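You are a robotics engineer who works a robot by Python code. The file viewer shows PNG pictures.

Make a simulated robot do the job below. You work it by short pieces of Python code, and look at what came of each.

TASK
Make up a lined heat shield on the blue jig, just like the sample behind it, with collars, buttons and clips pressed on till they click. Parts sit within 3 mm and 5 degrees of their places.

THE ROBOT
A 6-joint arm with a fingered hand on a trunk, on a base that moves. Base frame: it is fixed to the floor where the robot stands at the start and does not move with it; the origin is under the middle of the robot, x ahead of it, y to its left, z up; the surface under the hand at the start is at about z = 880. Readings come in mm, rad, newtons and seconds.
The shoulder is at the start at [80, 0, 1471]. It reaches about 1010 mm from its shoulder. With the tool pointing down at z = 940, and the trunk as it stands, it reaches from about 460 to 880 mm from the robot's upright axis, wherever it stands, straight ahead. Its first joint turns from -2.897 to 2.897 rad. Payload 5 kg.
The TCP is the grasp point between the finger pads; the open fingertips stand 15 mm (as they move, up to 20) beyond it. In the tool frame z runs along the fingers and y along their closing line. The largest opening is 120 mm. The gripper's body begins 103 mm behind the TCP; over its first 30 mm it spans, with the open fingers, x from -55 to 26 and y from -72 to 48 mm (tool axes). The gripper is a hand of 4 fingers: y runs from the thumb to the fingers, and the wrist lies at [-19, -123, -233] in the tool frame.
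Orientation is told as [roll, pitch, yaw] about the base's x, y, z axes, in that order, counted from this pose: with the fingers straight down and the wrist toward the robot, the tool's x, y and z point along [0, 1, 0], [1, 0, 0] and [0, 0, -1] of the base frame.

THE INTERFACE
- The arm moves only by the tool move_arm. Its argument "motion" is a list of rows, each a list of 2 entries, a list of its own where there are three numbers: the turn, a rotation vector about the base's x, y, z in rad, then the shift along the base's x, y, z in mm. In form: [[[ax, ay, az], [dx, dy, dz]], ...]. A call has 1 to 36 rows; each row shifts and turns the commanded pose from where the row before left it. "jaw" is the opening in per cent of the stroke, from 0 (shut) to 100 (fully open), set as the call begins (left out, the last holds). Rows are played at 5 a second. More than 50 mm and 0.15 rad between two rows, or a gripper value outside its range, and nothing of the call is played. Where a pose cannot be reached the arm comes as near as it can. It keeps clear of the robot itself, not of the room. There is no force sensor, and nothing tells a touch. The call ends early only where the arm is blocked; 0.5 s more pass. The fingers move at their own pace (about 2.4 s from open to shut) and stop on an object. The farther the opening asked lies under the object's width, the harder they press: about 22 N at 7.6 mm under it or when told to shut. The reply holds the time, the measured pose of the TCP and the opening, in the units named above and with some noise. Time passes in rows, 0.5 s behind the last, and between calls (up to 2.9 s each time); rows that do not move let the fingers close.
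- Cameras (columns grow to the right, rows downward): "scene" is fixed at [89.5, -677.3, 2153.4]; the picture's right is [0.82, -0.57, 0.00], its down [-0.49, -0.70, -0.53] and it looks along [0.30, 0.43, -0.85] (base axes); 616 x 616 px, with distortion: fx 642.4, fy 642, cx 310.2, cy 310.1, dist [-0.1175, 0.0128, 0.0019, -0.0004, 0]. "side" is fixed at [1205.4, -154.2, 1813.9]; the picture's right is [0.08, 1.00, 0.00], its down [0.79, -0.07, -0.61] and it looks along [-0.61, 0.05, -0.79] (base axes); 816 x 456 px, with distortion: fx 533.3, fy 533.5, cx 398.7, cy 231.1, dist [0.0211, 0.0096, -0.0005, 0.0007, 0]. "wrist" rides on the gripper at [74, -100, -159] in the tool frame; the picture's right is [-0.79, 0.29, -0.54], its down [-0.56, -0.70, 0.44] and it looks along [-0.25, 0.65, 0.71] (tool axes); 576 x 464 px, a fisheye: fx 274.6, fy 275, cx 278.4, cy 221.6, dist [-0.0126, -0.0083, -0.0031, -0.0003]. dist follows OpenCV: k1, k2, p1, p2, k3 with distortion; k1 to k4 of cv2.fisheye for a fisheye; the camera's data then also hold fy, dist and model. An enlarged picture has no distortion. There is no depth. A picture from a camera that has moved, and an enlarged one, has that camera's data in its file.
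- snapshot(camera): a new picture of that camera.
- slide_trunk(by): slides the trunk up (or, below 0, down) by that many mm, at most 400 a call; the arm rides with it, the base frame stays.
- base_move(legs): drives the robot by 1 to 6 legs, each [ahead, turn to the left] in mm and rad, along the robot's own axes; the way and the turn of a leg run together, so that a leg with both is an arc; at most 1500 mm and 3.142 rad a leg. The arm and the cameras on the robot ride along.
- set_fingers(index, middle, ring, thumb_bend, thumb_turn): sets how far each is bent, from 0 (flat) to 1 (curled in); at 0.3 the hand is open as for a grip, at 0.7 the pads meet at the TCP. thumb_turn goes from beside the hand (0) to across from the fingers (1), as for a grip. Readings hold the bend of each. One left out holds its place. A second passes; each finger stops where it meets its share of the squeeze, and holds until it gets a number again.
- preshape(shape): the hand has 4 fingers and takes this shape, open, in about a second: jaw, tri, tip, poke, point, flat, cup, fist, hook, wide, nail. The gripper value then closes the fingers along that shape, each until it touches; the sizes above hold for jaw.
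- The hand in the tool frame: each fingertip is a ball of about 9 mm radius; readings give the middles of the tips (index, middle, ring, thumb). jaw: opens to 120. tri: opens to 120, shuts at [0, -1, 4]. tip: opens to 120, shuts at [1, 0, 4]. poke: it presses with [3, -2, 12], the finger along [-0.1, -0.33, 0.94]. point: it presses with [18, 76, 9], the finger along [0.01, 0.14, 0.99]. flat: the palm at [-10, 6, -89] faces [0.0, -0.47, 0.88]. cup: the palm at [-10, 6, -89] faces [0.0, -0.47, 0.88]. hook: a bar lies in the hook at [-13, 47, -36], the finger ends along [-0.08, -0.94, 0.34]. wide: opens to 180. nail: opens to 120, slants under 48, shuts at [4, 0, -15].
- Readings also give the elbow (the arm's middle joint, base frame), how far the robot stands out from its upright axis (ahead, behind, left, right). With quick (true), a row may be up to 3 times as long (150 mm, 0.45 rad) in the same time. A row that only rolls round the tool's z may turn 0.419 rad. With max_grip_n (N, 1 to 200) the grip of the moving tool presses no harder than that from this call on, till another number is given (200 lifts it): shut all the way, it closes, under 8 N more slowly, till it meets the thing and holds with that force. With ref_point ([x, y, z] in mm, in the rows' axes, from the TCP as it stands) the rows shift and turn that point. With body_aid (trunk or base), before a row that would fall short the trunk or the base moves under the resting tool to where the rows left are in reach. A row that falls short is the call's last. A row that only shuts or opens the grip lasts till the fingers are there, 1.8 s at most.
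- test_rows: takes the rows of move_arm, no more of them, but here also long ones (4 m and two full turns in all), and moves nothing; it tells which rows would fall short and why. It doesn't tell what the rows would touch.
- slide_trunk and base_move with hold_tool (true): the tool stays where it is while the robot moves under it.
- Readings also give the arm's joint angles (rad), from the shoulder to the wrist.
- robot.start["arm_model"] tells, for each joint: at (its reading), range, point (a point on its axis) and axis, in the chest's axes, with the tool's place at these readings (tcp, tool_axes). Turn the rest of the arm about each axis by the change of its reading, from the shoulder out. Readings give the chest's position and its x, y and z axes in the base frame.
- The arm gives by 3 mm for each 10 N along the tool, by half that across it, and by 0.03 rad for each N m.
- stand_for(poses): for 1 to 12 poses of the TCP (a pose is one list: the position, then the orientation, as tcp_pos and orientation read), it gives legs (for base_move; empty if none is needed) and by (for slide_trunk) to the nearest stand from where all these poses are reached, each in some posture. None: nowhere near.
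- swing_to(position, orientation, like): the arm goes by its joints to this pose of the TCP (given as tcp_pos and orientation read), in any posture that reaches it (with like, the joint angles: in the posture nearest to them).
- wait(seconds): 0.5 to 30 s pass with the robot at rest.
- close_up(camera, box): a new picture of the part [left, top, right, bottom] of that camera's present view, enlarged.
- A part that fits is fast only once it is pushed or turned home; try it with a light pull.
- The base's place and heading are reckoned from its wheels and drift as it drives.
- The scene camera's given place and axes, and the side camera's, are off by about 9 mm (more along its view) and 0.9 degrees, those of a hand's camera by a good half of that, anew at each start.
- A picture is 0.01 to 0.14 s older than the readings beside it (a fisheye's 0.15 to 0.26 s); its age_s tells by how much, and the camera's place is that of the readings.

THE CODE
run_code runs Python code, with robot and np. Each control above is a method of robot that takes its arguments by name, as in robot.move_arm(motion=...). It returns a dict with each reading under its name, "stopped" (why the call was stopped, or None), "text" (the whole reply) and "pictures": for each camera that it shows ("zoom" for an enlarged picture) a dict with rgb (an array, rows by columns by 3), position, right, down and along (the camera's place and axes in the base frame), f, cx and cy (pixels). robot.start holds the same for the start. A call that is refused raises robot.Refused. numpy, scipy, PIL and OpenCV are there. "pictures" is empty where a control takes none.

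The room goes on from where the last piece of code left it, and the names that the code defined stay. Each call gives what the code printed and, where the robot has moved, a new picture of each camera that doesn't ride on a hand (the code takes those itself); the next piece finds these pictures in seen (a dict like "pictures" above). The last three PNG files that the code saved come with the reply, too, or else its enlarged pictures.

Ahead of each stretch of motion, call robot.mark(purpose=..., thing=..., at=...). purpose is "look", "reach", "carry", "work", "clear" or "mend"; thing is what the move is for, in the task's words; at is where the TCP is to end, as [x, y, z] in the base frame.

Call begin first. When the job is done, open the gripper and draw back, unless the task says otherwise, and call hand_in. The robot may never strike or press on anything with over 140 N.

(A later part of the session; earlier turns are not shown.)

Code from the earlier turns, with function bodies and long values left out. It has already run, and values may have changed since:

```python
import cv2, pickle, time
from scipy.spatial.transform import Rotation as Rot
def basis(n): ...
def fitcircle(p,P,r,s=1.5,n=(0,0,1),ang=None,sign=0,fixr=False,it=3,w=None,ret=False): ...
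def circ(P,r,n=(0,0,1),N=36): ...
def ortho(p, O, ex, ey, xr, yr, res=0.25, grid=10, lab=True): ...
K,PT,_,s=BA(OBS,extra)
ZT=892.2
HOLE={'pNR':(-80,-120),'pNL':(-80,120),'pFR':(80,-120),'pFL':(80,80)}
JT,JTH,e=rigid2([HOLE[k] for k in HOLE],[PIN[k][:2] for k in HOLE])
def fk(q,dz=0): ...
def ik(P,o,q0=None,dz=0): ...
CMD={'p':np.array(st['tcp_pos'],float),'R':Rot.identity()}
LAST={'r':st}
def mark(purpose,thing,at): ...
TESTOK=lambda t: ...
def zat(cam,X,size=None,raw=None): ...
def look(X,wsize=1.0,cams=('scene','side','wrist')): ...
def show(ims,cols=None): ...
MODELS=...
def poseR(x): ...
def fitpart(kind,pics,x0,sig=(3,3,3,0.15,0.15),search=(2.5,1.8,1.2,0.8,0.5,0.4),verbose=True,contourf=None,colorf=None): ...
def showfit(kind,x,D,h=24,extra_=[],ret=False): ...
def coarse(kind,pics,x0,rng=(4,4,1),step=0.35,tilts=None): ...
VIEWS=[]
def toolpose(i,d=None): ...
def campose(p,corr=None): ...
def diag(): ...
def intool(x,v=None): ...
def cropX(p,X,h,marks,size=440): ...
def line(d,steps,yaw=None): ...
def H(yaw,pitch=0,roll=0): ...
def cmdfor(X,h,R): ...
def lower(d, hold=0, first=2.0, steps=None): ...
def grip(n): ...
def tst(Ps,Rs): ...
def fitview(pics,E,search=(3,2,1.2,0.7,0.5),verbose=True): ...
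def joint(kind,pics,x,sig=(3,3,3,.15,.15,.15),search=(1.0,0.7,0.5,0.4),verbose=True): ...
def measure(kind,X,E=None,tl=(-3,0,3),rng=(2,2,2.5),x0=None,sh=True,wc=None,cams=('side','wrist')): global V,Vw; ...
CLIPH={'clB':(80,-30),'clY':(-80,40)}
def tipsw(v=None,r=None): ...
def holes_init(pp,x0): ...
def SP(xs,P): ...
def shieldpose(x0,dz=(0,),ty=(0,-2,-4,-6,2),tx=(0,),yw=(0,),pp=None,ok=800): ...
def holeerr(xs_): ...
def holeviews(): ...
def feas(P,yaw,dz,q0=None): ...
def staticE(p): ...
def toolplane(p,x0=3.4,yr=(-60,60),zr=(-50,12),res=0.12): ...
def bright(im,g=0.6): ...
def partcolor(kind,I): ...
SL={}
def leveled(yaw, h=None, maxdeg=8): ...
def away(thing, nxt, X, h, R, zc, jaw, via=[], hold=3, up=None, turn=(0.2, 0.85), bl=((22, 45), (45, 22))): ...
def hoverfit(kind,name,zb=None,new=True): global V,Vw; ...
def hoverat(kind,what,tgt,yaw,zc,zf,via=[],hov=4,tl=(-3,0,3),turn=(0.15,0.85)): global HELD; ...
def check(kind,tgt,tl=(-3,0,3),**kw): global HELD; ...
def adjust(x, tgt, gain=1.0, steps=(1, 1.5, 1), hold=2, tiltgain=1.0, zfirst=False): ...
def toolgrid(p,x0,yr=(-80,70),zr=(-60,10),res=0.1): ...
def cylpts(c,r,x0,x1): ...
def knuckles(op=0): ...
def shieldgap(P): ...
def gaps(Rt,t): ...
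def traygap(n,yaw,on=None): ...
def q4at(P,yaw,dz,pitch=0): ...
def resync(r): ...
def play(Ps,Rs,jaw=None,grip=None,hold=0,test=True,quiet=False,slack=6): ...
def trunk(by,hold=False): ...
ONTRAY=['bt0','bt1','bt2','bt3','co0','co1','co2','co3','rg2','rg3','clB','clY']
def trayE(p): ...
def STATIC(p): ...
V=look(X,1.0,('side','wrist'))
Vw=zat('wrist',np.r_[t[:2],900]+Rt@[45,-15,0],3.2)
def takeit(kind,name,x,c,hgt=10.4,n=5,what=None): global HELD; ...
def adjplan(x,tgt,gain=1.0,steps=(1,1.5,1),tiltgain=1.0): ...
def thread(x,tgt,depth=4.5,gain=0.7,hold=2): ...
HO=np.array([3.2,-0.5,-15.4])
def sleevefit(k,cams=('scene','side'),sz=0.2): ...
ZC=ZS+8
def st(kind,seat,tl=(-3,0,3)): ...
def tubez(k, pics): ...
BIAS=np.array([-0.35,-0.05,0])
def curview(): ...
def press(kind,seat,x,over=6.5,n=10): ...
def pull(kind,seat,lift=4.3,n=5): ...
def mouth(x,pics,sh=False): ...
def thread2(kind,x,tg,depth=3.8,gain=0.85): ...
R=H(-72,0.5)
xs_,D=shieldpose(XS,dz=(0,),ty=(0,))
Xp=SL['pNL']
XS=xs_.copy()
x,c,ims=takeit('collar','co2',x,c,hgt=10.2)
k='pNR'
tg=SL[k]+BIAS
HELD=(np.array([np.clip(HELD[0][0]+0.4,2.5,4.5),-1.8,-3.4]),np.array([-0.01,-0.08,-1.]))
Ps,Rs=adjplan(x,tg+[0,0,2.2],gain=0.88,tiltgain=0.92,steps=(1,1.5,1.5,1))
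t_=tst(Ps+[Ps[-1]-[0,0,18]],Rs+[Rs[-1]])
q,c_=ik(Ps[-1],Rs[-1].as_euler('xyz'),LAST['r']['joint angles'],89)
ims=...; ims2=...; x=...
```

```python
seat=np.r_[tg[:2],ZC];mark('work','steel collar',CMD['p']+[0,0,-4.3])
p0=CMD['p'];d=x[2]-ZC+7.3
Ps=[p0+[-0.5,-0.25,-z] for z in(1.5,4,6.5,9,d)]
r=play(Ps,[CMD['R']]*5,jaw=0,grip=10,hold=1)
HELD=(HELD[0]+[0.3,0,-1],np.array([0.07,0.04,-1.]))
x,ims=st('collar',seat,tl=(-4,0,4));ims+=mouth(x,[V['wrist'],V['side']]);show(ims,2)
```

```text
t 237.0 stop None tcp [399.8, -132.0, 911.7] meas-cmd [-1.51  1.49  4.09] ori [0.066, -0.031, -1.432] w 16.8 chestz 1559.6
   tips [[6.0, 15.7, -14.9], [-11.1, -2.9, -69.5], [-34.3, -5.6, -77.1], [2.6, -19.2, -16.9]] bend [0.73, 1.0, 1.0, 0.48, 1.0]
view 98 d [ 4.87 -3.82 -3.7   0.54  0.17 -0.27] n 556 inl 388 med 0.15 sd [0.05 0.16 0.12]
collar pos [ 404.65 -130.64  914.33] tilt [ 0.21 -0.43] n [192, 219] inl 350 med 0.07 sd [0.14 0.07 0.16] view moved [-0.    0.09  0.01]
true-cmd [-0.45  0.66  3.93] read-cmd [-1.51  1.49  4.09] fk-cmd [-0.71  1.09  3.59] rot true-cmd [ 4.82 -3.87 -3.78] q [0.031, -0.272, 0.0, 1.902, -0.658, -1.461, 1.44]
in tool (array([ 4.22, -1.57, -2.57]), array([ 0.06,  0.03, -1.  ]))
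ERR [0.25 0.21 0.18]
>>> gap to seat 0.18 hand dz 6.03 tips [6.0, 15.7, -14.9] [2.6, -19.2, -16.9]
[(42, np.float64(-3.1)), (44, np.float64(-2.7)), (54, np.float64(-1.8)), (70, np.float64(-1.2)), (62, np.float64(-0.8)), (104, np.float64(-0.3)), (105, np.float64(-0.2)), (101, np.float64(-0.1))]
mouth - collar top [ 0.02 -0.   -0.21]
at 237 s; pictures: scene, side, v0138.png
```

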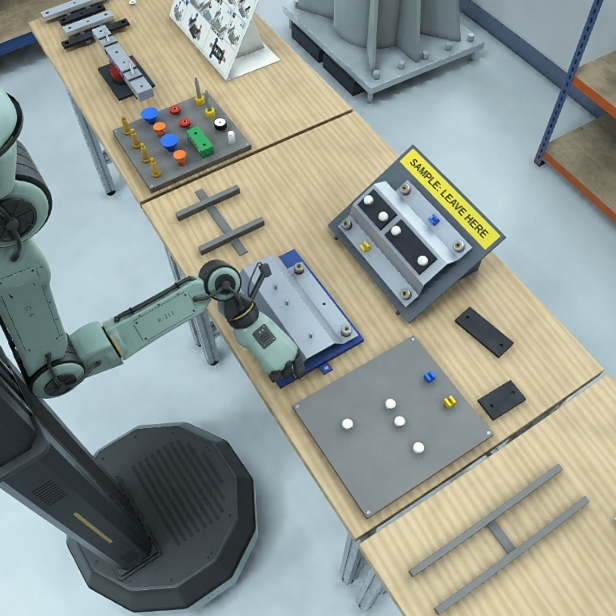

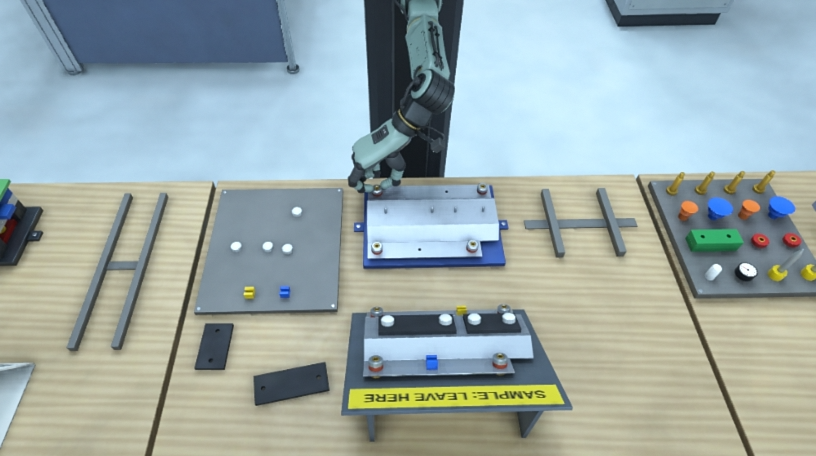

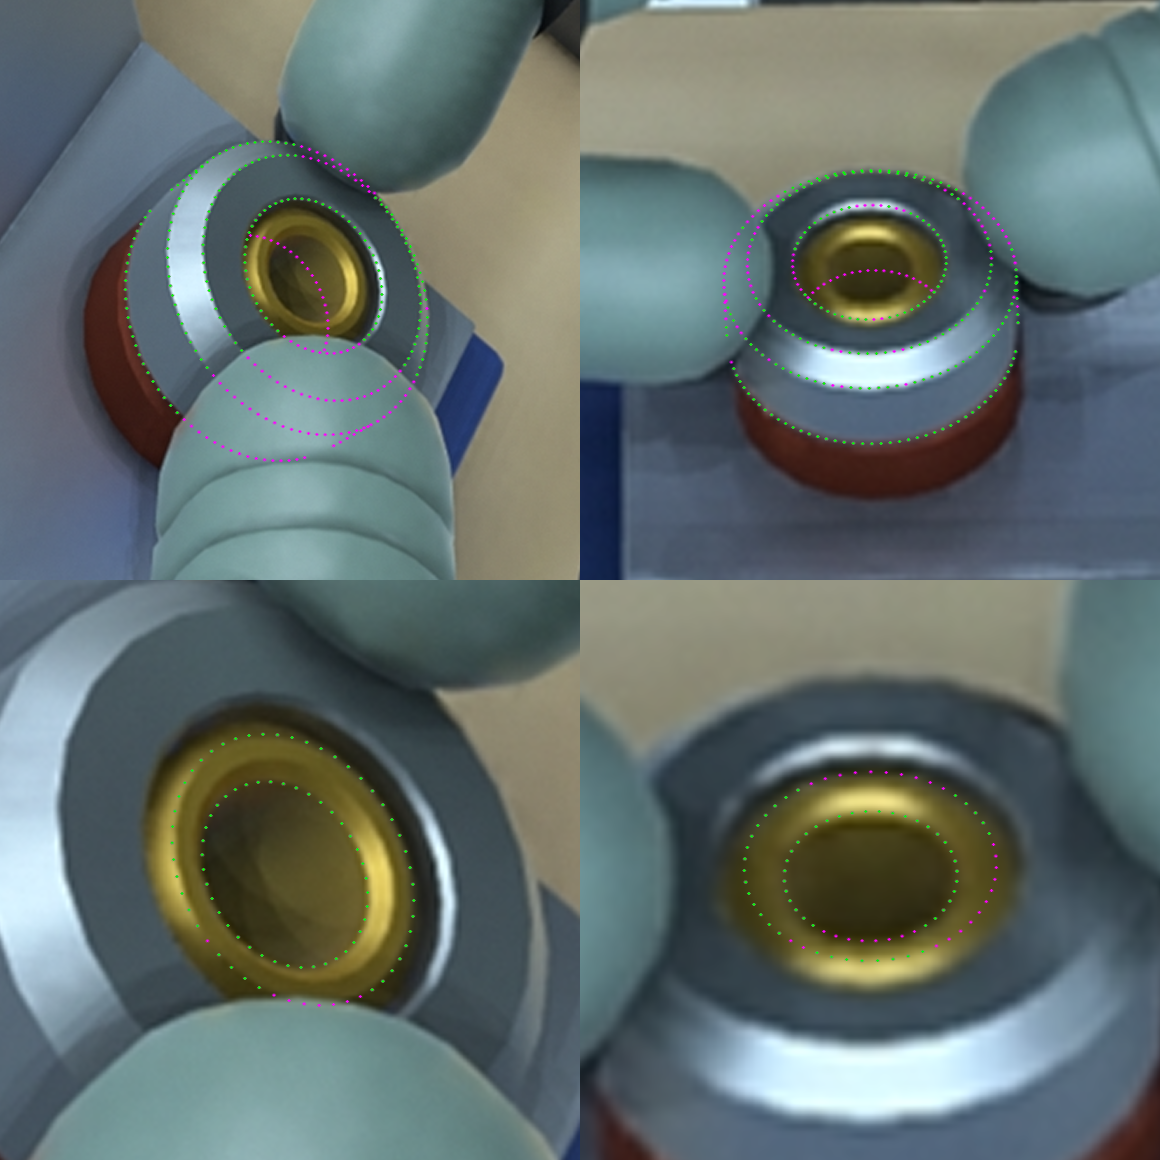

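```python
x,ims=pull('collar',seat,lift=4.0);ims+=mouth(x,[V['wrist'],V['side']]);show(ims,4)
xs_,D=shieldpose(XS,dz=(0,),ty=(0,));print('corner rise',SP(xs_,(*HOLE[k],0))-SP(XS,(*HOLE[k],0)))
ims=[]
for n in('clB','clY'):
    X=np.r_[PT[n][:2],900]
    for c_ in('side','scene'): ims.append(cropX(zat(c_,X),X,22,[],450))
show(ims)
show([zat('side',[790,-40,1000],1.5)['rgb'],zat('scene',[790,-40,1000],1.6)['rgb']])
```

```text
t 238.3 stop None tcp [400.6, -132.1, 914.2] meas-cmd [-0.71  1.39 -3.44] ori [0.057, -0.028, -1.433] w 13.8 chestz 1559.1
   tips [[5.0, 14.1, -13.7], [-11.1, -2.9, -69.5], [-34.3, -5.6, -77.1], [3.3, -19.9, -15.8]] bend [0.73, 1.0, 1.0, 0.48, 1.0]
view 99 d [ 1.66  0.61 -5.22  0.62  0.98 -1.5 ] n 476 inl 302 med 0.2 sd [0.06 0.2  0.17]
collar pos [ 404.4  -130.06  915.79] tilt [-0.93  0.09] n [187, 232] inl 314 med 0.11 sd [0.15 0.07 0.17] view moved [-0.3  -0.53  0.54]
true-cmd [-0.45  0.82 -3.49] read-cmd [-0.71  1.39 -3.44] fk-cmd [-0.8   1.05 -1.89] rot true-cmd [ 2.87  2.51 -4.83] q [0.03, -0.269, 0.0, 1.915, -0.658, -1.48, 1.429]
in tool (array([ 3.95, -2.05, -1.49]), array([ 0.06,  0.02, -1.  ]))
ERR [-0.    0.78  1.65]
>>> gap to seat 1.65 hand dz -1.39 tips [5.0, 14.1, -13.7] [3.3, -19.9, -15.8]
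[(47, np.float64(-3.0)), (45, np.float64(-2.6)), (51, np.float64(-1.9)), (58, np.float64(-1.3)), (91, np.float64(-0.6)), (100, np.float64(-0.4)), (101, np.float64(-0.3)), (68, np.float64(0.2))]
mouth - collar top [ 0.04  0.08 -0.3 ]
pose [490.57 -15.73 907.04] [-0.36  0.16 -3.18] n [240, 242, 497] inl 723 med 0.14 sd [0.03 0.05 0.05] [0.04 0.04 0.02]
score 648
corner rise [-0.23  0.24  1.89]
at 238 s; pictures: scene, side, v0139.png, v0140.png, v0141.png
```

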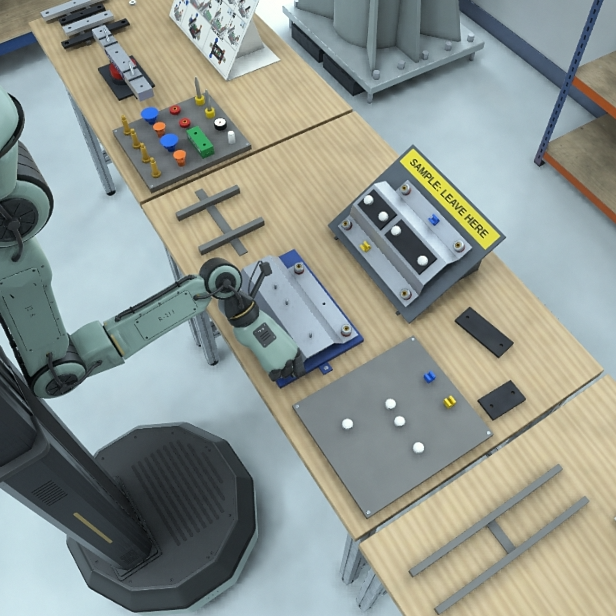

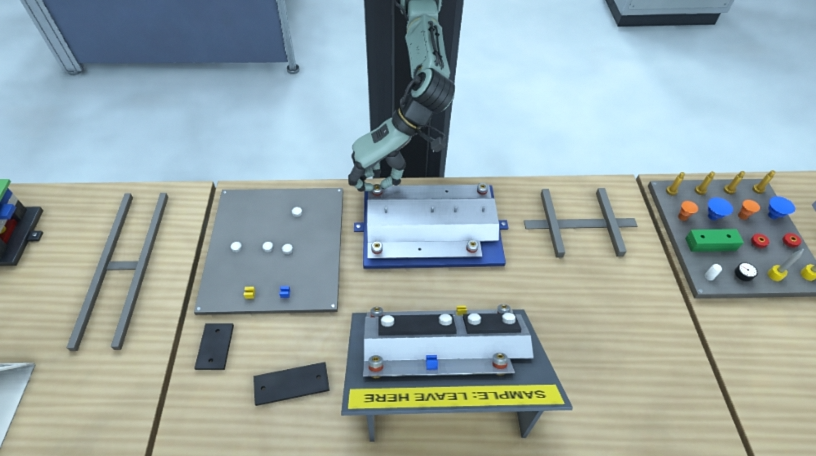

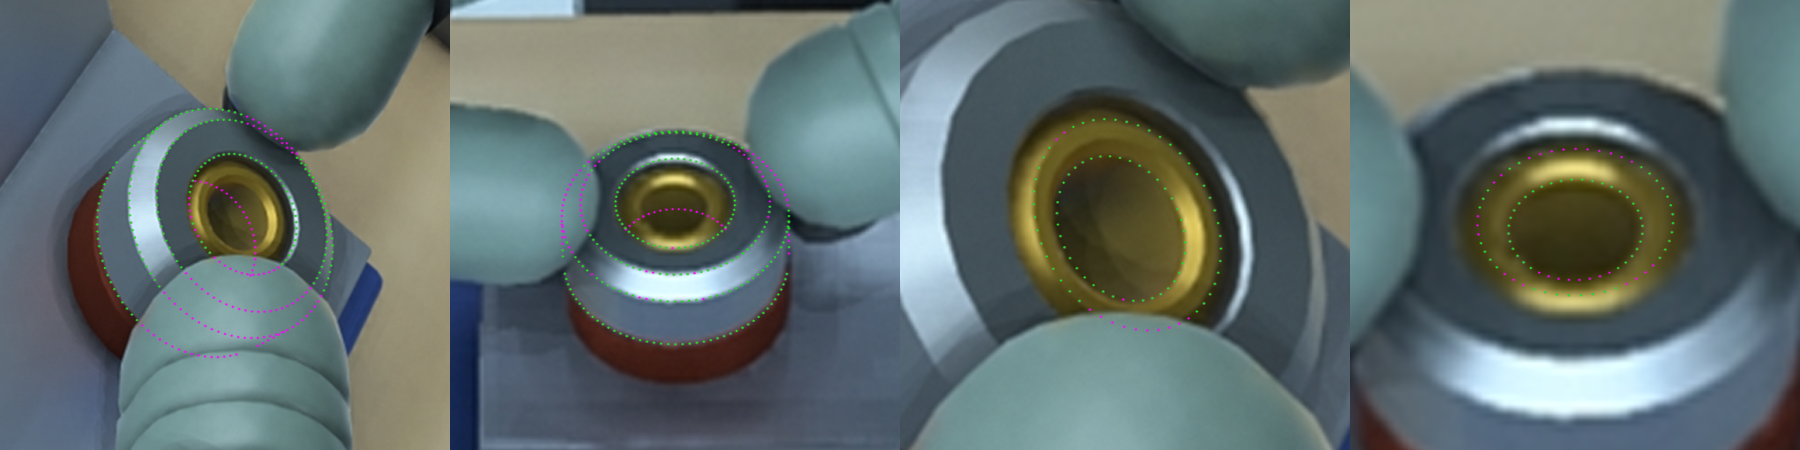

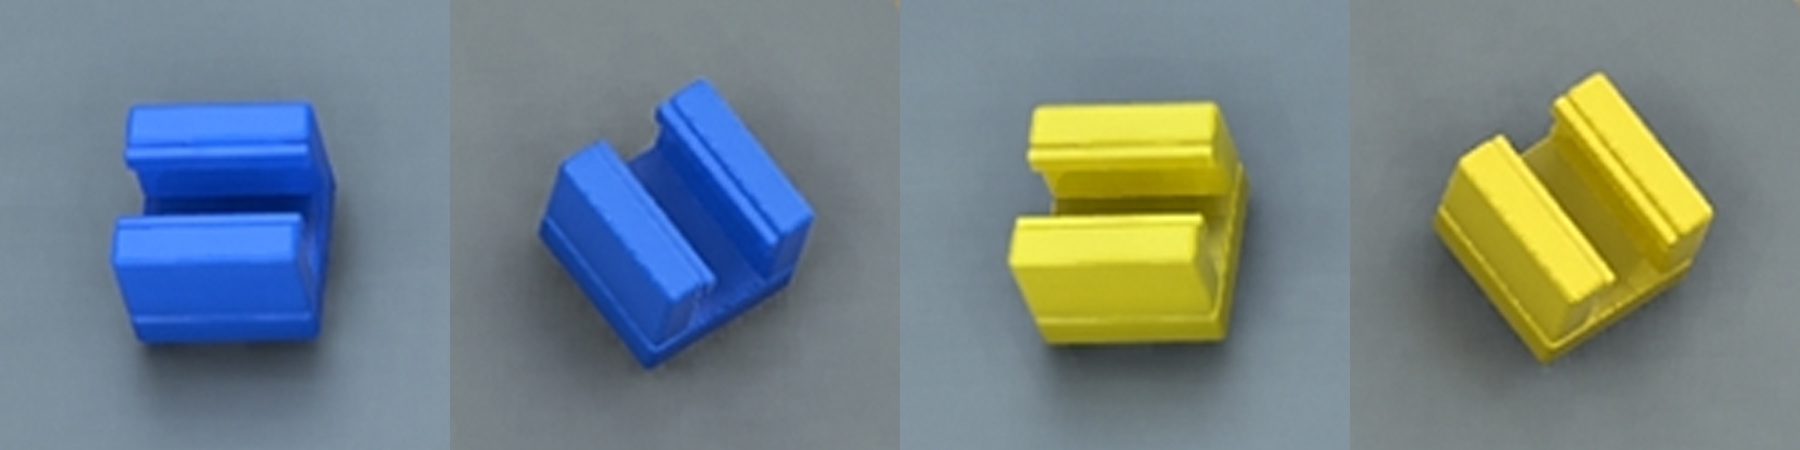

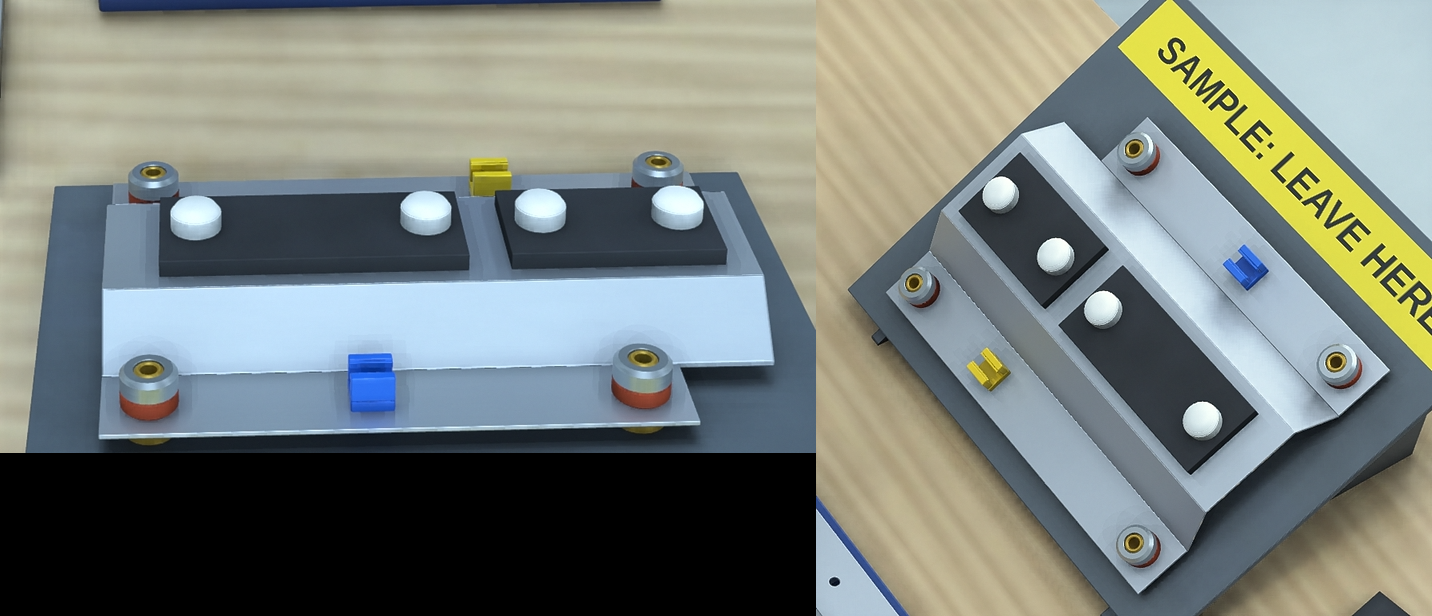

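```python
CP=dict(w=9.0,l=9.0,h=16.0,wi=4.0,li=3.0,lz0=12.5,lz1=15.0,hb=3.5,rho=0.9)
def clipboxes(c=None):
    c=c or CP;w,l,h=c['w'],c['l'],c['h'];B=[((-w,-l,0),(w,l,c['hb']))]
    for s in(-1,1):
        B.append(((min(s*w,s*c['wi']),-l,0),(max(s*w,s*c['wi']),l,h)))
        B.append(((min(s*w,s*c['li']),-l,c['lz0']),(max(s*w,s*c['li']),l,c['lz1'])))
    return [(np.array(a,float),np.array(b,float)) for a,b in B]
def rayhit(P,c,B,e=0.0):
    # does the line through c and P meet any box (shrunk by e)?
    d=c-P;d=np.where(np.abs(d)<1e-9,1e-9,d);hit=np.zeros(len(P),bool)
    for lo,hi in B:
        t0=(lo+e-P)/d;t1=(hi-e-P)/d;hit|=np.minimum(t0,t1).max(1)<np.maximum(t0,t1).min(1)
    return hit
def boxcontour(B,rho,c,step=0.7):
    Ps=[];Ts=[]
    for lo,hi in B:
        for ax in range(3):
            i,j=[k_ for k_ in range(3) if k_!=ax];T_=np.eye(3)[ax];s=np.arange(lo[ax]+rho+0.3,hi[ax]-rho-0.29,step)
            if not len(s): continue
            for si in(0,1):
                for sj in(0,1):
                    a=np.eye(3)[i]*(2*si-1);b=np.eye(3)[j]*(2*sj-1);P=np.zeros((len(s),3));P[:,ax]=s;P[:,i]=(lo,hi)[si][i];P[:,j]=(lo,hi)[sj][j];v=c-P
                    if (v[0]@a>0)==(v[0]@b>0): continue
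                    n=np.cross(T_,v);n/=np.linalg.norm(n,axis=1,keepdims=True);n*=np.sign(n@(a+b))[:,None]
                    m=~rayhit(P+0.15*n,c,B);Ps.append((P-rho*(a+b)+rho*n)[m]);Ts.append(np.tile(T_,(m.sum(),1)))
    P=np.concatenate(Ps);T_=np.concatenate(Ts);_,u=np.unique(np.round(P/0.45),axis=0,return_index=True);return P[u],T_[u]
def clipcf(m,Rm,t,C): return boxcontour(clipboxes(),CP['rho'],Rm.T@(C-t))
MODELS['clipB']={'cf':clipcf};MODELS['clipY']={'cf':clipcf}
CK={'clB':'clipB','clY':'clipY'};CPP={};CX={};ims=[]
for n in CK:
    X=np.r_[PT[n][:2],ZT];CPP[n]=[zat(c_,X+[0,0,8]) for c_ in('side','scene')]
    xx=coarse(CK[n],CPP[n],np.r_[X,0,0,JTH],(2,2,0));xx,D=fitpart(CK[n],CPP[n],xx,sig=(2,2,.05,.002,.002,.1),search=(1.2,0.8,0.5));CX[n]=xx
    ims+=[cv2.resize(i,(450,450)) for i in showfit(CK[n],xx,D,h=18,ret=True)]
Rm=poseR(CX['clY']);O=CX['clY'][:3]
o1=ortho(CPP['clY'][0],O+Rm@[9,0,0],Rm[:,1],-Rm[:,2],(-13,13),(-20,4),0.05,2);o2=ortho(CPP['clY'][1],O+Rm@[0,-9,0],Rm[:,0],-Rm[:,2],(-13,13),(-20,4),0.05,2);o3=ortho(CPP['clY'][0],O+Rm@[0,0,16],Rm[:,1],Rm[:,0],(-13,13),(-12,12),0.05,2)
show(ims);show([o1,o2,o3])
```

```text
clipB pos [ 647.03 -329.66  892.28] tilt deg [ 0.    0.   -3.29] n [132, 138] inl 250 med 0.06 sd [0.04 0.03 0.04] [0.11 0.11 0.24]
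clipY pos [ 643.14 -399.53  892.27] tilt deg [-0.03 -0.   -3.28] n [134, 116] inl 205 med 0.08 sd [0.04 0.04 0.04] [0.11 0.11 0.26]
at 238 s; pictures: v0142.png, v0143.png
```

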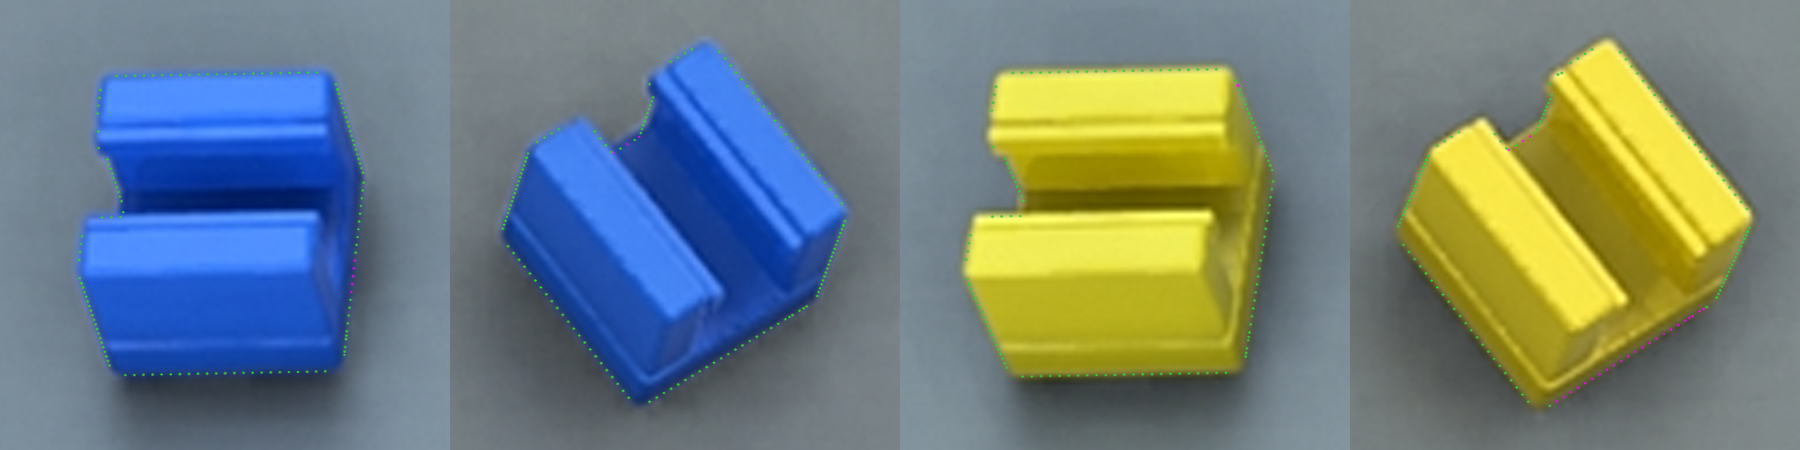

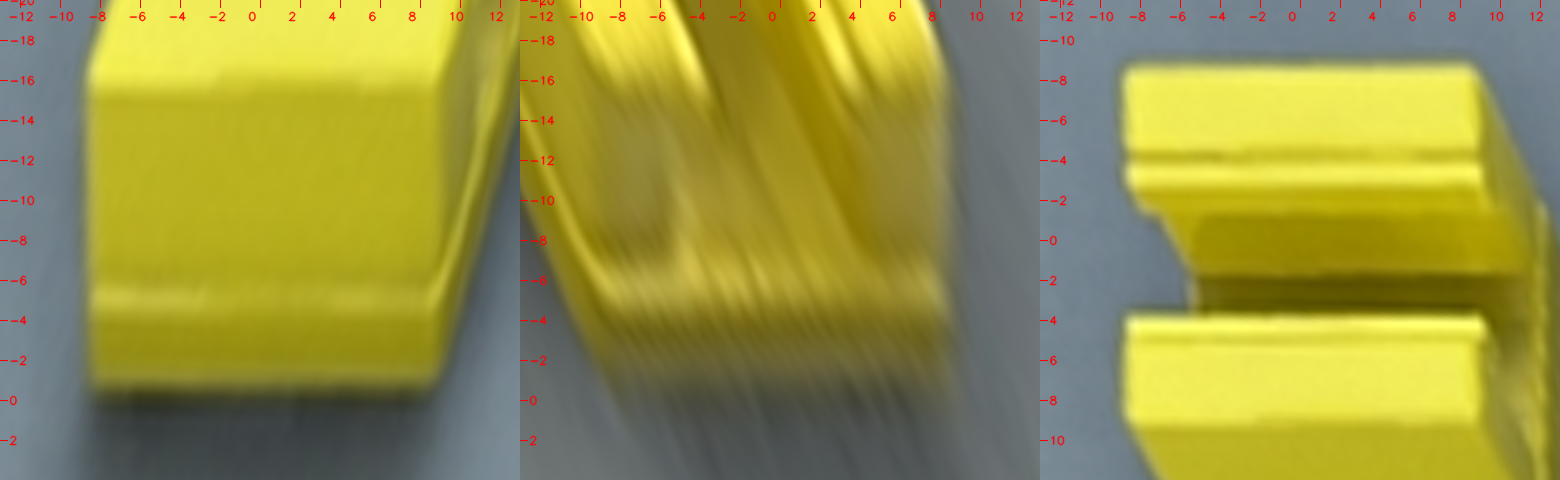

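```python
CP.update(hb=5.0,wi=4.5,li=3.5,lz0=13.0,lz1=15.7)
for n in CK:
    CX[n],D=fitpart(CK[n],CPP[n],CX[n],sig=(2,2,.05,.002,.002,.1),search=(0.8,0.5));PT[n][:2]=CX[n][:2]
r=play(*line([0,0,-2.9],[1.7,1.2]),test=False,quiet=True)
R=H(-93.3,0.0);SKIP={'clB'};OFF=np.array([-0.4,0.6,-1.7])
r=away('steel collar','blue clip',np.r_[PT['clB'][:2],ZT+13.3+9],HO,R,950,25,turn=(0.25,0.85),bl=((18,40),(40,22)))
def hoverclip(n,new=True):
    global V,Vw
    kind=CK[n];X=np.r_[PT[n][:2],ZT+8];V=look(X,1.0,('side','wrist'));Rt,t=toolpose(curview());Vw=zat('wrist',np.r_[X[:2],900]+Rt@[45,-15,0],3.2)
    fitview([Vw,V['wrist']],STATIC(Vw))
    xs_,_=fitpart(kind,[V['side']],CX[n],sig=(.5,.5,.01,.002,.002,.02),search=(0.8,0.5,0.4))
    xw=coarse(kind,[V['wrist']],xs_,(3,3,0));xw,_=fitpart(kind,[V['wrist']],xw,sig=(2,2,.01,.002,.002,.005),search=(0.8,0.5),verbose=False)
    VIEWS[curview()]['d'][3:5]+=(xs_-xw)[:2]
    x,D=joint(kind,[V['wrist'],V['side']],xs_,sig=(.5,.5,.02,.003,.003,.02));diag();ims=showfit(kind,x,D,ret=True)
    Rt,t=toolpose(curview());c=t+Rt@HO;print('pinch - part',c-x[:3],'tips',LAST['r']['fingertips'][0],LAST['r']['fingertips'][3]);return x,c,ims
x,c,ims=hoverclip('clB')
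xs_,D=shieldpose(XS,dz=(0,),ty=(0,));print(xs_[:3]-XS[:3],np.degrees(xs_[3:]-XS[3:]))
Xp=SL['pNR'];show(ims+[cropX(zat(cam,Xp),Xp-[0,0,8],24,[],580) for cam in('side',)])
```

```text
clipB pos [ 647.03 -329.66  892.36] tilt deg [ 0.01  0.01 -3.2 ] n [139, 146] inl 277 med 0.03 sd [0.04 0.03 0.04] [0.11 0.11 0.21]
clipY pos [ 643.15 -399.52  892.34] tilt deg [-0.04  0.   -3.01] n [143, 121] inl 233 med 0.06 sd [0.04 0.03 0.04] [0.11 0.11 0.23]
view 100 d [ 3.66  0.54 -1.89 -0.37  0.33 -0.54] n 196 inl 156 med 0.11 sd [0.1  0.09 0.18]
clipB pos [ 646.97 -329.75  892.36] tilt deg [ 0.    0.   -3.28] n [142] inl 132 med 0.05 sd [0.05 0.04 0.01] [0.11 0.11 0.3 ]
clipB pos [ 646.91 -329.74  892.36] tilt [-0.01 -0.06 -3.22] n [135, 141] inl 243 med 0.06 sd [0.06 0.04 0.02] view moved [ 0.38 -0.24 -0.13]
true-cmd [-0.61  1.01 -2.33] read-cmd [-1.01  2.38 -1.68] fk-cmd [-0.88  2.06 -1.51] rot true-cmd [ 3.97  2.27 -2.3 ] q [0.356, 0.62, 0.0, 0.712, -0.661, -1.204, 1.477]
pinch - part [-0.06  0.41 21.49] tips [3.9, 24.2, -15.5] [3.0, -24.3, -15.9]
pose [490.71 -15.78 906.17] [ 0.04 -0.02 -3.17] n [227, 165, 526] inl 672 med 0.15 sd [0.03 0.05 0.06] [0.03 0.04 0.02]
score 602
[ 0.01  0.1  -0.01] [ 0.04  0.02 -0.05]
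at 244 s; pictures: scene, side, v0144.png
```

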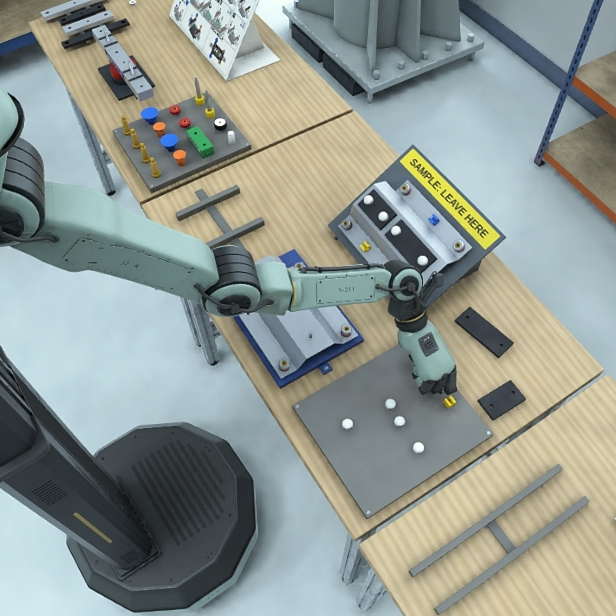

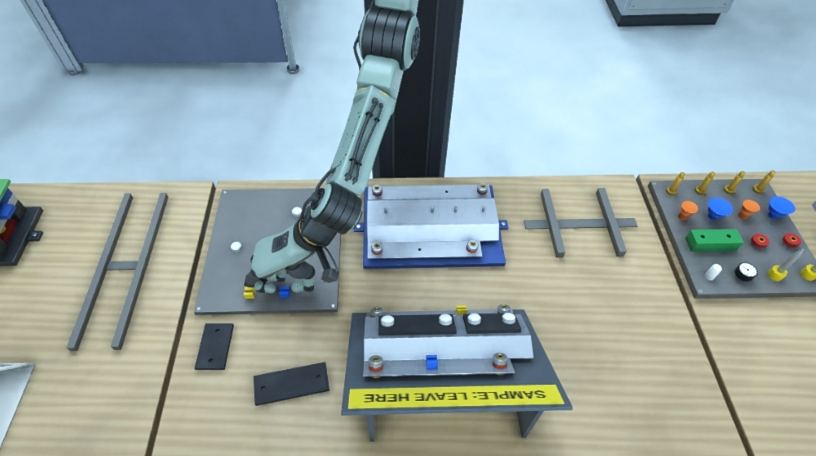

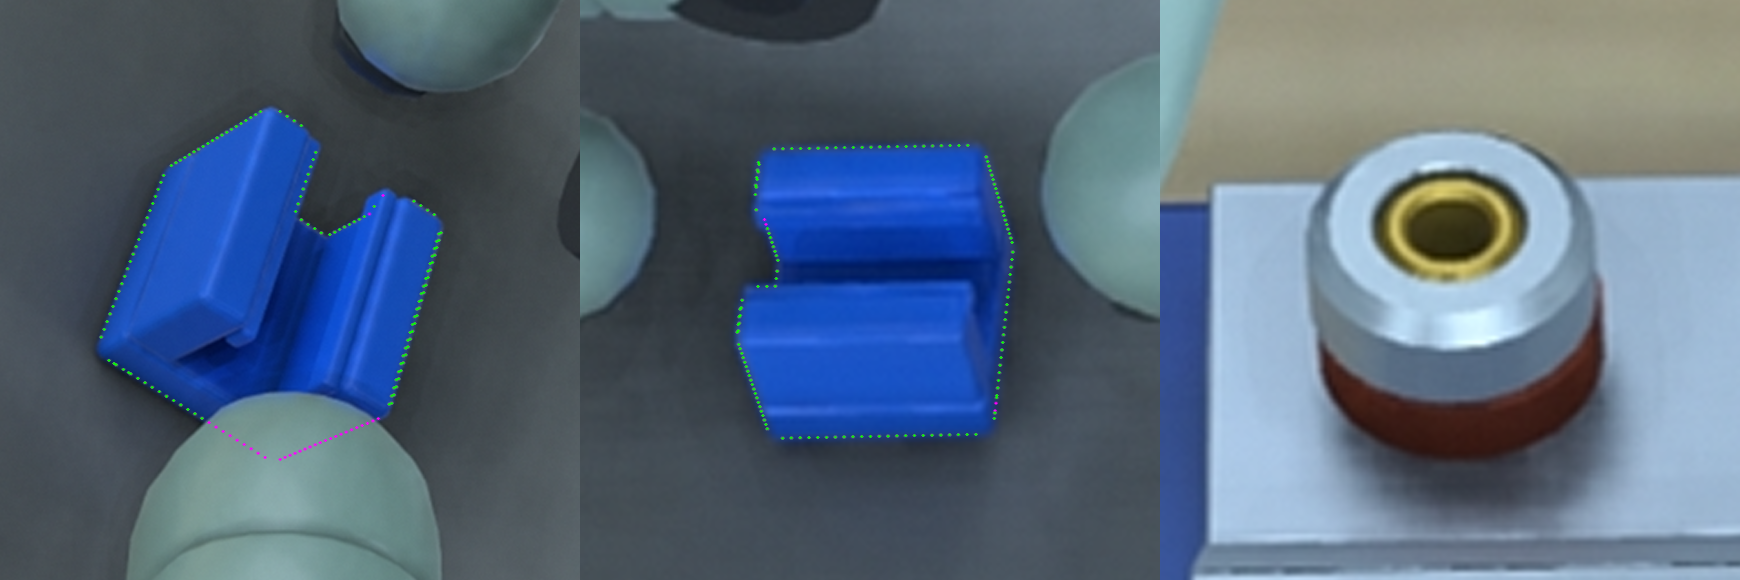

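```python
XS=xs_.copy();HO_keep=HO.copy();HO=np.array([3.5,-1.6,-15.4])
Rt,t=toolpose(curview());c=t+Rt@HO;d=x[:3]+[0,0,13.0]-c;d[:2]*=0.8;print(d)
lower(d,steps=[3,3.5,2],hold=1)
r=grip(8)
def intool6(x):
    Rt,t=toolpose(curview());return Rt.T@(x[:3]-t),Rt.T@poseR(x)
def fromtool6(h):
    Rt,t=toolpose(curview());Rm=Rt@h[1];n=Rm[:,2];Rtl=Rot.from_rotvec([-n[1],n[0],0]).as_matrix();M=Rtl.T@Rm
    return np.r_[t+Rt@h[0],-n[1],n[0],np.arctan2(M[1,0],M[0,0])]
def check6(kind,tgt,x0=None,tl=(-3,0,3),**kw):
    global HELD,H6
    x0=fromtool6(H6) if x0 is None else x0
    x,ims=measure(kind,x0[:3]+[0,0,6],x0=x0,sh=False,tl=tl,**kw);HELD=intool(x);H6=intool6(x);Rt,t=toolpose(curview())
    print('ERR',x[:3]-tgt,'tilt/yaw',np.degrees(x[3:]),'hand dz %.2f'%(t[2]-CMD['p'][2]-OFF[2]));return x,ims
x,ims=check6('clipB',CX['clB'][:3],CX['clB'],tl=(0,));print(tipsw()-[0,0,ZT]);show(ims)
```

```text
[-0.25 -1.2  -8.49]
t 244.9 stop None tcp [643.4, -329.3, 890.5] meas-cmd [-0.56  2.47 -1.79] ori [-0.002, 0.003, -1.631] w 30.6 chestz 1559.5
   tips [[3.9, 24.2, -15.5], [-11.5, -4.2, -55.9], [-32.3, -8.4, -66.2], [3.0, -24.3, -15.9]] bend [0.71, 0.93, 0.95, 0.48, 1.0]
t 246.6 stop None tcp [643.1, -331.3, 890.4] meas-cmd [-0.86  0.47 -1.89] ori [-0.002, 0.003, -1.631] w 12.1 chestz 1559.5
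   tips [[5.4, 13.0, -14.2], [-11.6, -3.5, -63.5], [-32.8, -8.5, -71.4], [2.7, -18.2, -16.8]] bend [0.74, 0.97, 0.99, 0.48, 1.0]
view 101 d [ 1.66  0.22 -1.24 -0.15  0.42 -1.14] n 140 inl 110 med 0.1 sd [0.16 0.1  0.53]
clipB pos [ 647.18 -328.91  893.04] tilt [ 2.   -0.46 -1.98] n [98, 110] inl 184 med 0.04 sd [0.27 0.14 0.48] view moved [ 0.04 -0.04  0.15]
true-cmd [-0.7   0.83 -2.72] read-cmd [-0.86  0.47 -1.89] fk-cmd [-1.77  0.53 -1.7 ] rot true-cmd [ 2.59  0.14 -1.49] q [0.36, 0.639, 0.0, 0.649, -0.674, -1.169, 1.503]
in tool (array([ 3.79, -2.27, -3.46]), array([-0.01,  0.03, -1.  ]))
ERR [0.15 0.75 0.68] tilt/yaw [ 2.   -0.46 -1.98] hand dz -1.02
[[ 647.88 -344.28   11.55]
 [ 631.89 -326.93   60.9 ]
 [ 611.03 -320.71   68.82]
 [ 647.03 -312.98   14.23]]
at 247 s; pictures: scene, side, v0145.png
```

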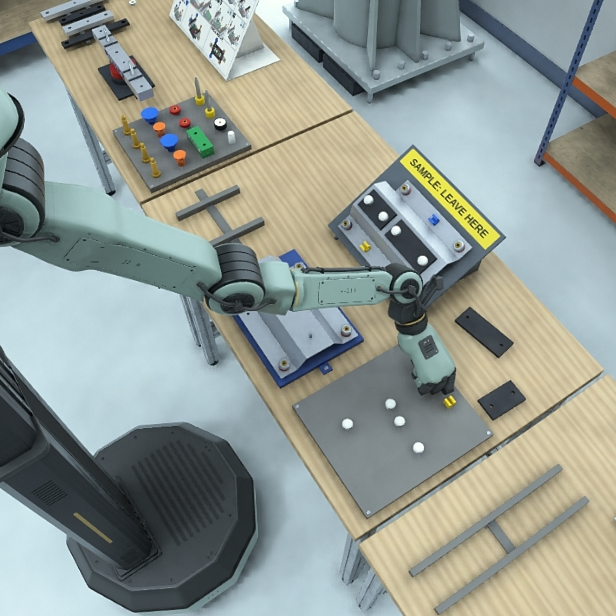

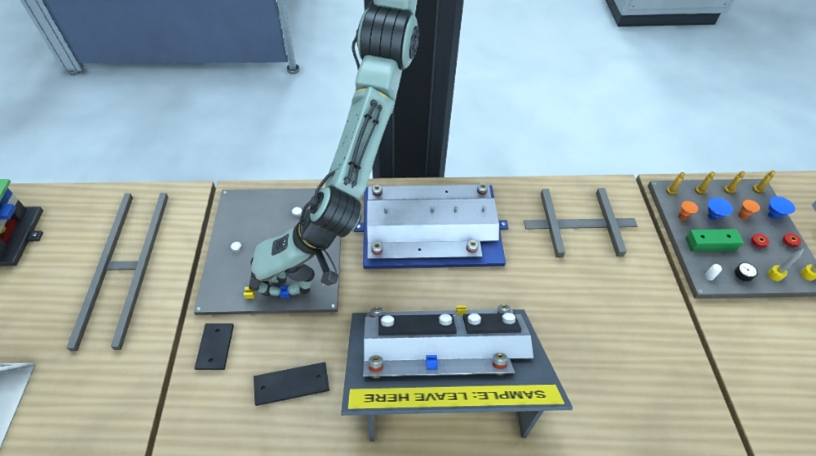

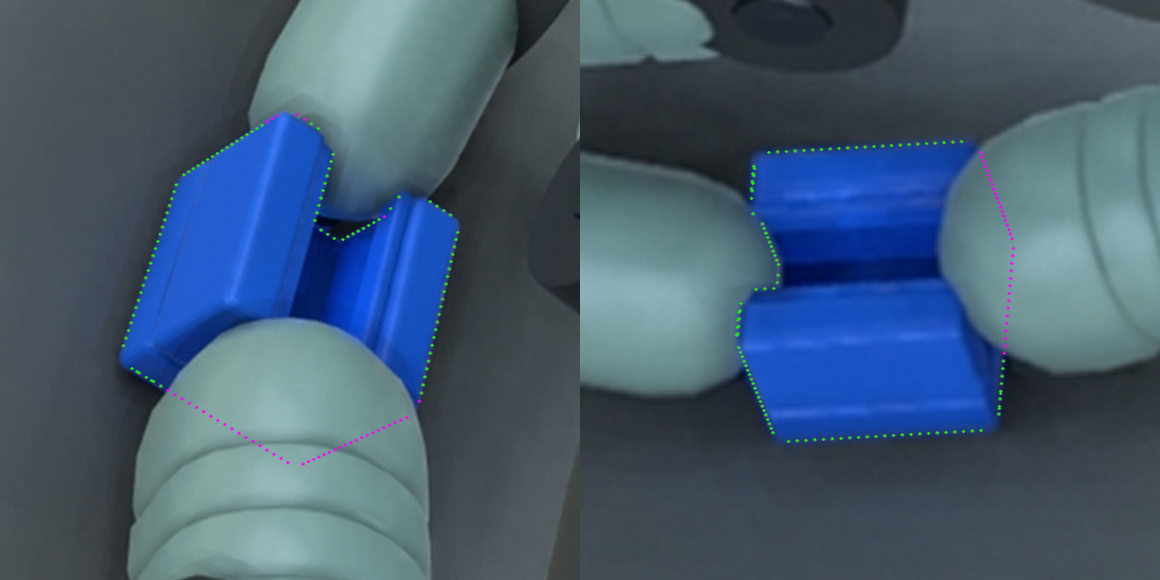

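```python
HB=SP(XS,(*CLIPH['clB'],0));print(HB)
mark('carry','blue clip',cmdfor(HB,HELD[0],CMD['R']))
r=play(*line([0,0,24],[2.5,4.5,6,7,4]),hold=2)
x,ims=check6('clipB',CX['clB'][:3]);print(tipsw()-x[:3])
Vc=zat('scene',x[:3])
show([bright(cropX(p_,x[:3]-[0,0,5],30,[],600)) for p_ in(V['side'],V['wrist'],Vc)]+ims,3)
```

```text
[568.92 -50.16 906.16]
t 248.2 stop None tcp [643.6, -330.3, 914.4] meas-cmd [-0.36  1.47 -1.89] ori [-0.003, 0.003, -1.628] w 11.3 chestz 1559.5
   tips [[5.1, 12.7, -14.1], [-11.1, -3.2, -68.5], [-32.5, -6.1, -76.7], [3.8, -18.9, -17.2]] bend [0.74, 1.0, 1.0, 0.48, 1.0]
view 102 d [ 1.51 -0.28 -1.04 -0.42  0.71 -0.16] n 160 inl 129 med 0.11 sd [0.15 0.15 0.5 ]
clipB pos [ 646.43 -328.35  916.07] tilt [ 3.13 -1.09 -1.08] n [94, 112] inl 185 med 0.04 sd [0.29 0.14 0.5 ] view moved [ 0.08  0.04 -0.53]
true-cmd [-0.81  1.44 -2.43] read-cmd [-0.36  1.47 -1.89] fk-cmd [-1.29  0.43 -0.33] rot true-cmd [-1.1   2.46 -0.73] q [0.36, 0.599, 0.0, 0.801, -0.648, -1.257, 1.429]
in tool (array([ 3.15, -2.17, -2.21]), array([-0.02,  0.06, -1.  ]))
ERR [-0.6   1.31 23.71] tilt/yaw [ 3.13 -1.09 -1.08] hand dz -0.73
[[  1.11 -14.95  11.9 ]
 [-14.     1.93  66.32]
 [-35.18   6.08  74.57]
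 [  1.66  16.68  14.97]]
at 248 s; pictures: scene, side, v0146.png
```

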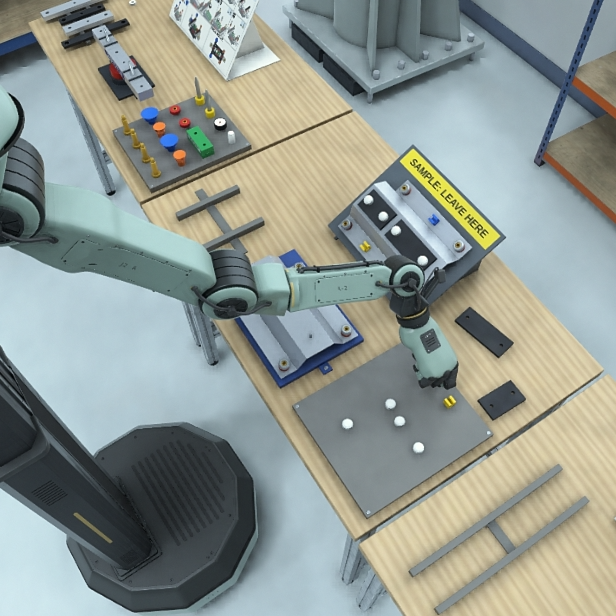

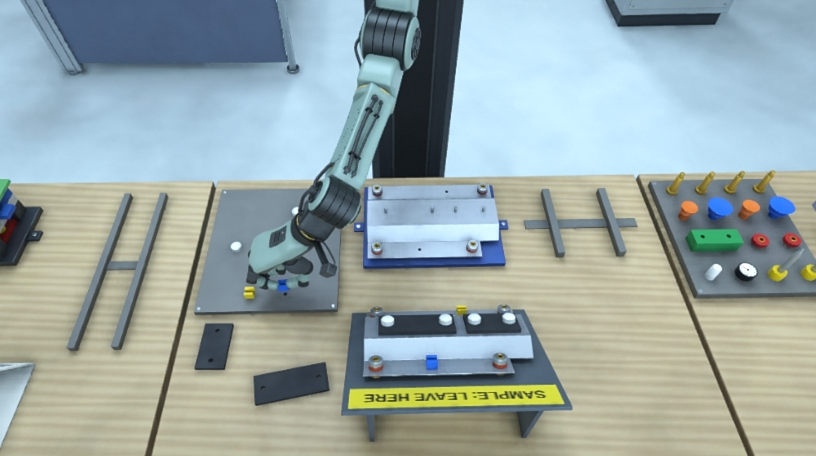

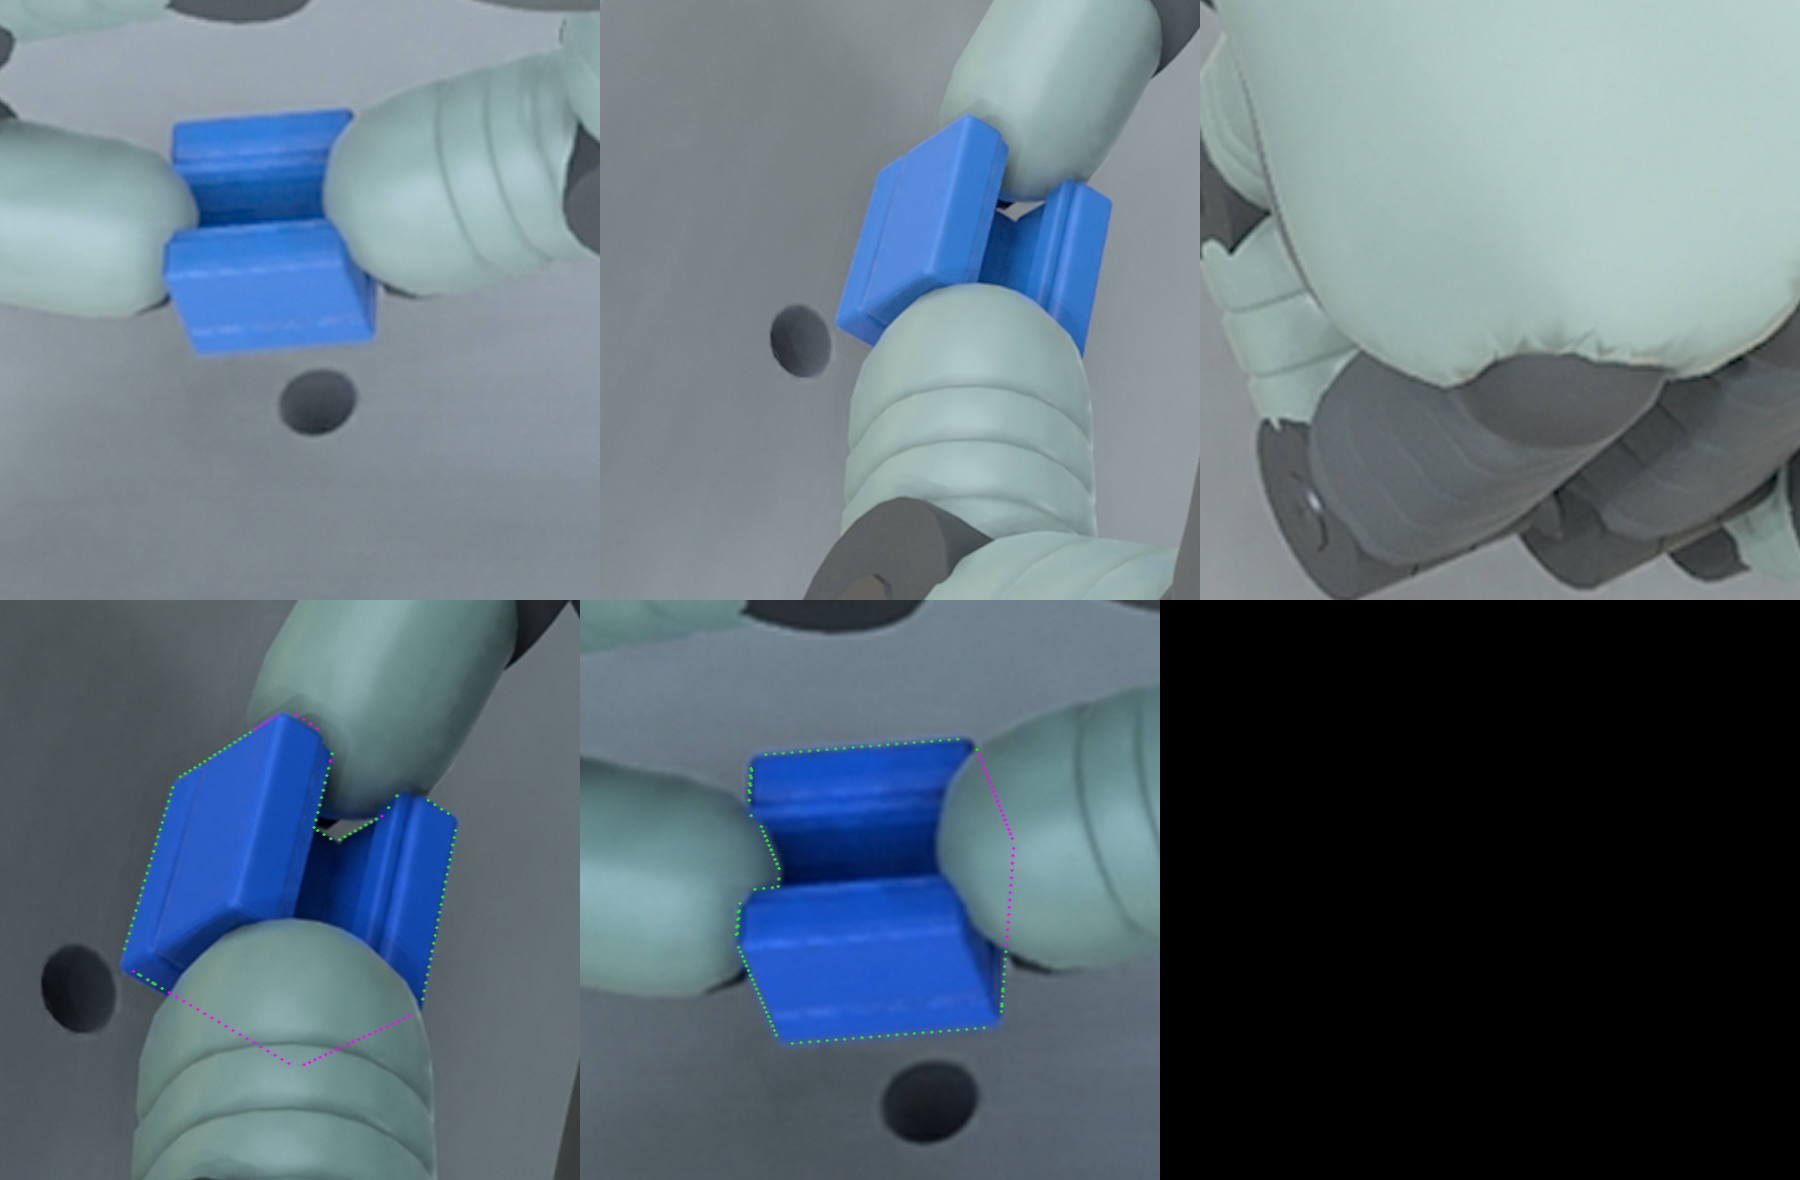

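```python
print('tray hole',fitcircle(V['side'],CX['clB'][:3]*[1,1,0]+[0,0,ZT+0.1],4.0,1.0))
HOLEC={};ims=[]
for n in CLIPH:
    X=SP(XS,(*CLIPH[n],0));out=[]
    for c_ in('side','scene'):
        p_=zat(c_,X);C=campose(p_)[1];a0=np.arctan2(*(C-X)[[1,0]]);a_,b_,_=basis((0,0,1));ang=np.arctan2((C-X)@b_,(C-X)@a_)+np.linspace(-2.0,2.0,60)
        P,r_,m_=fitcircle(p_,X,3.4,1.0,ang=ang);print(n,c_,P-X,round(r_,2),round(m_,2));ims.append(cropX(p_,X,9,[(circ(P,r_),(0,255,0)),(circ(X,3.4),(255,0,255))],440))
    HOLEC[n]=X
show(ims)
```

```text
tray hole (array([ 647.07, -329.65,  892.28]), np.float64(3.8968047650599185), 0.041630214504360774)
clB side [ 0.15 -0.02  0.  ] 3.24 0.05
clB scene [0.18 0.38 0.  ] 3.74 0.18
clY side [-0.03 -0.05  0.  ] 3.34 0.04
clY scene [-0.27 -0.6   0.  ] 3.34 0.15
at 248 s; pictures: v0147.png
```

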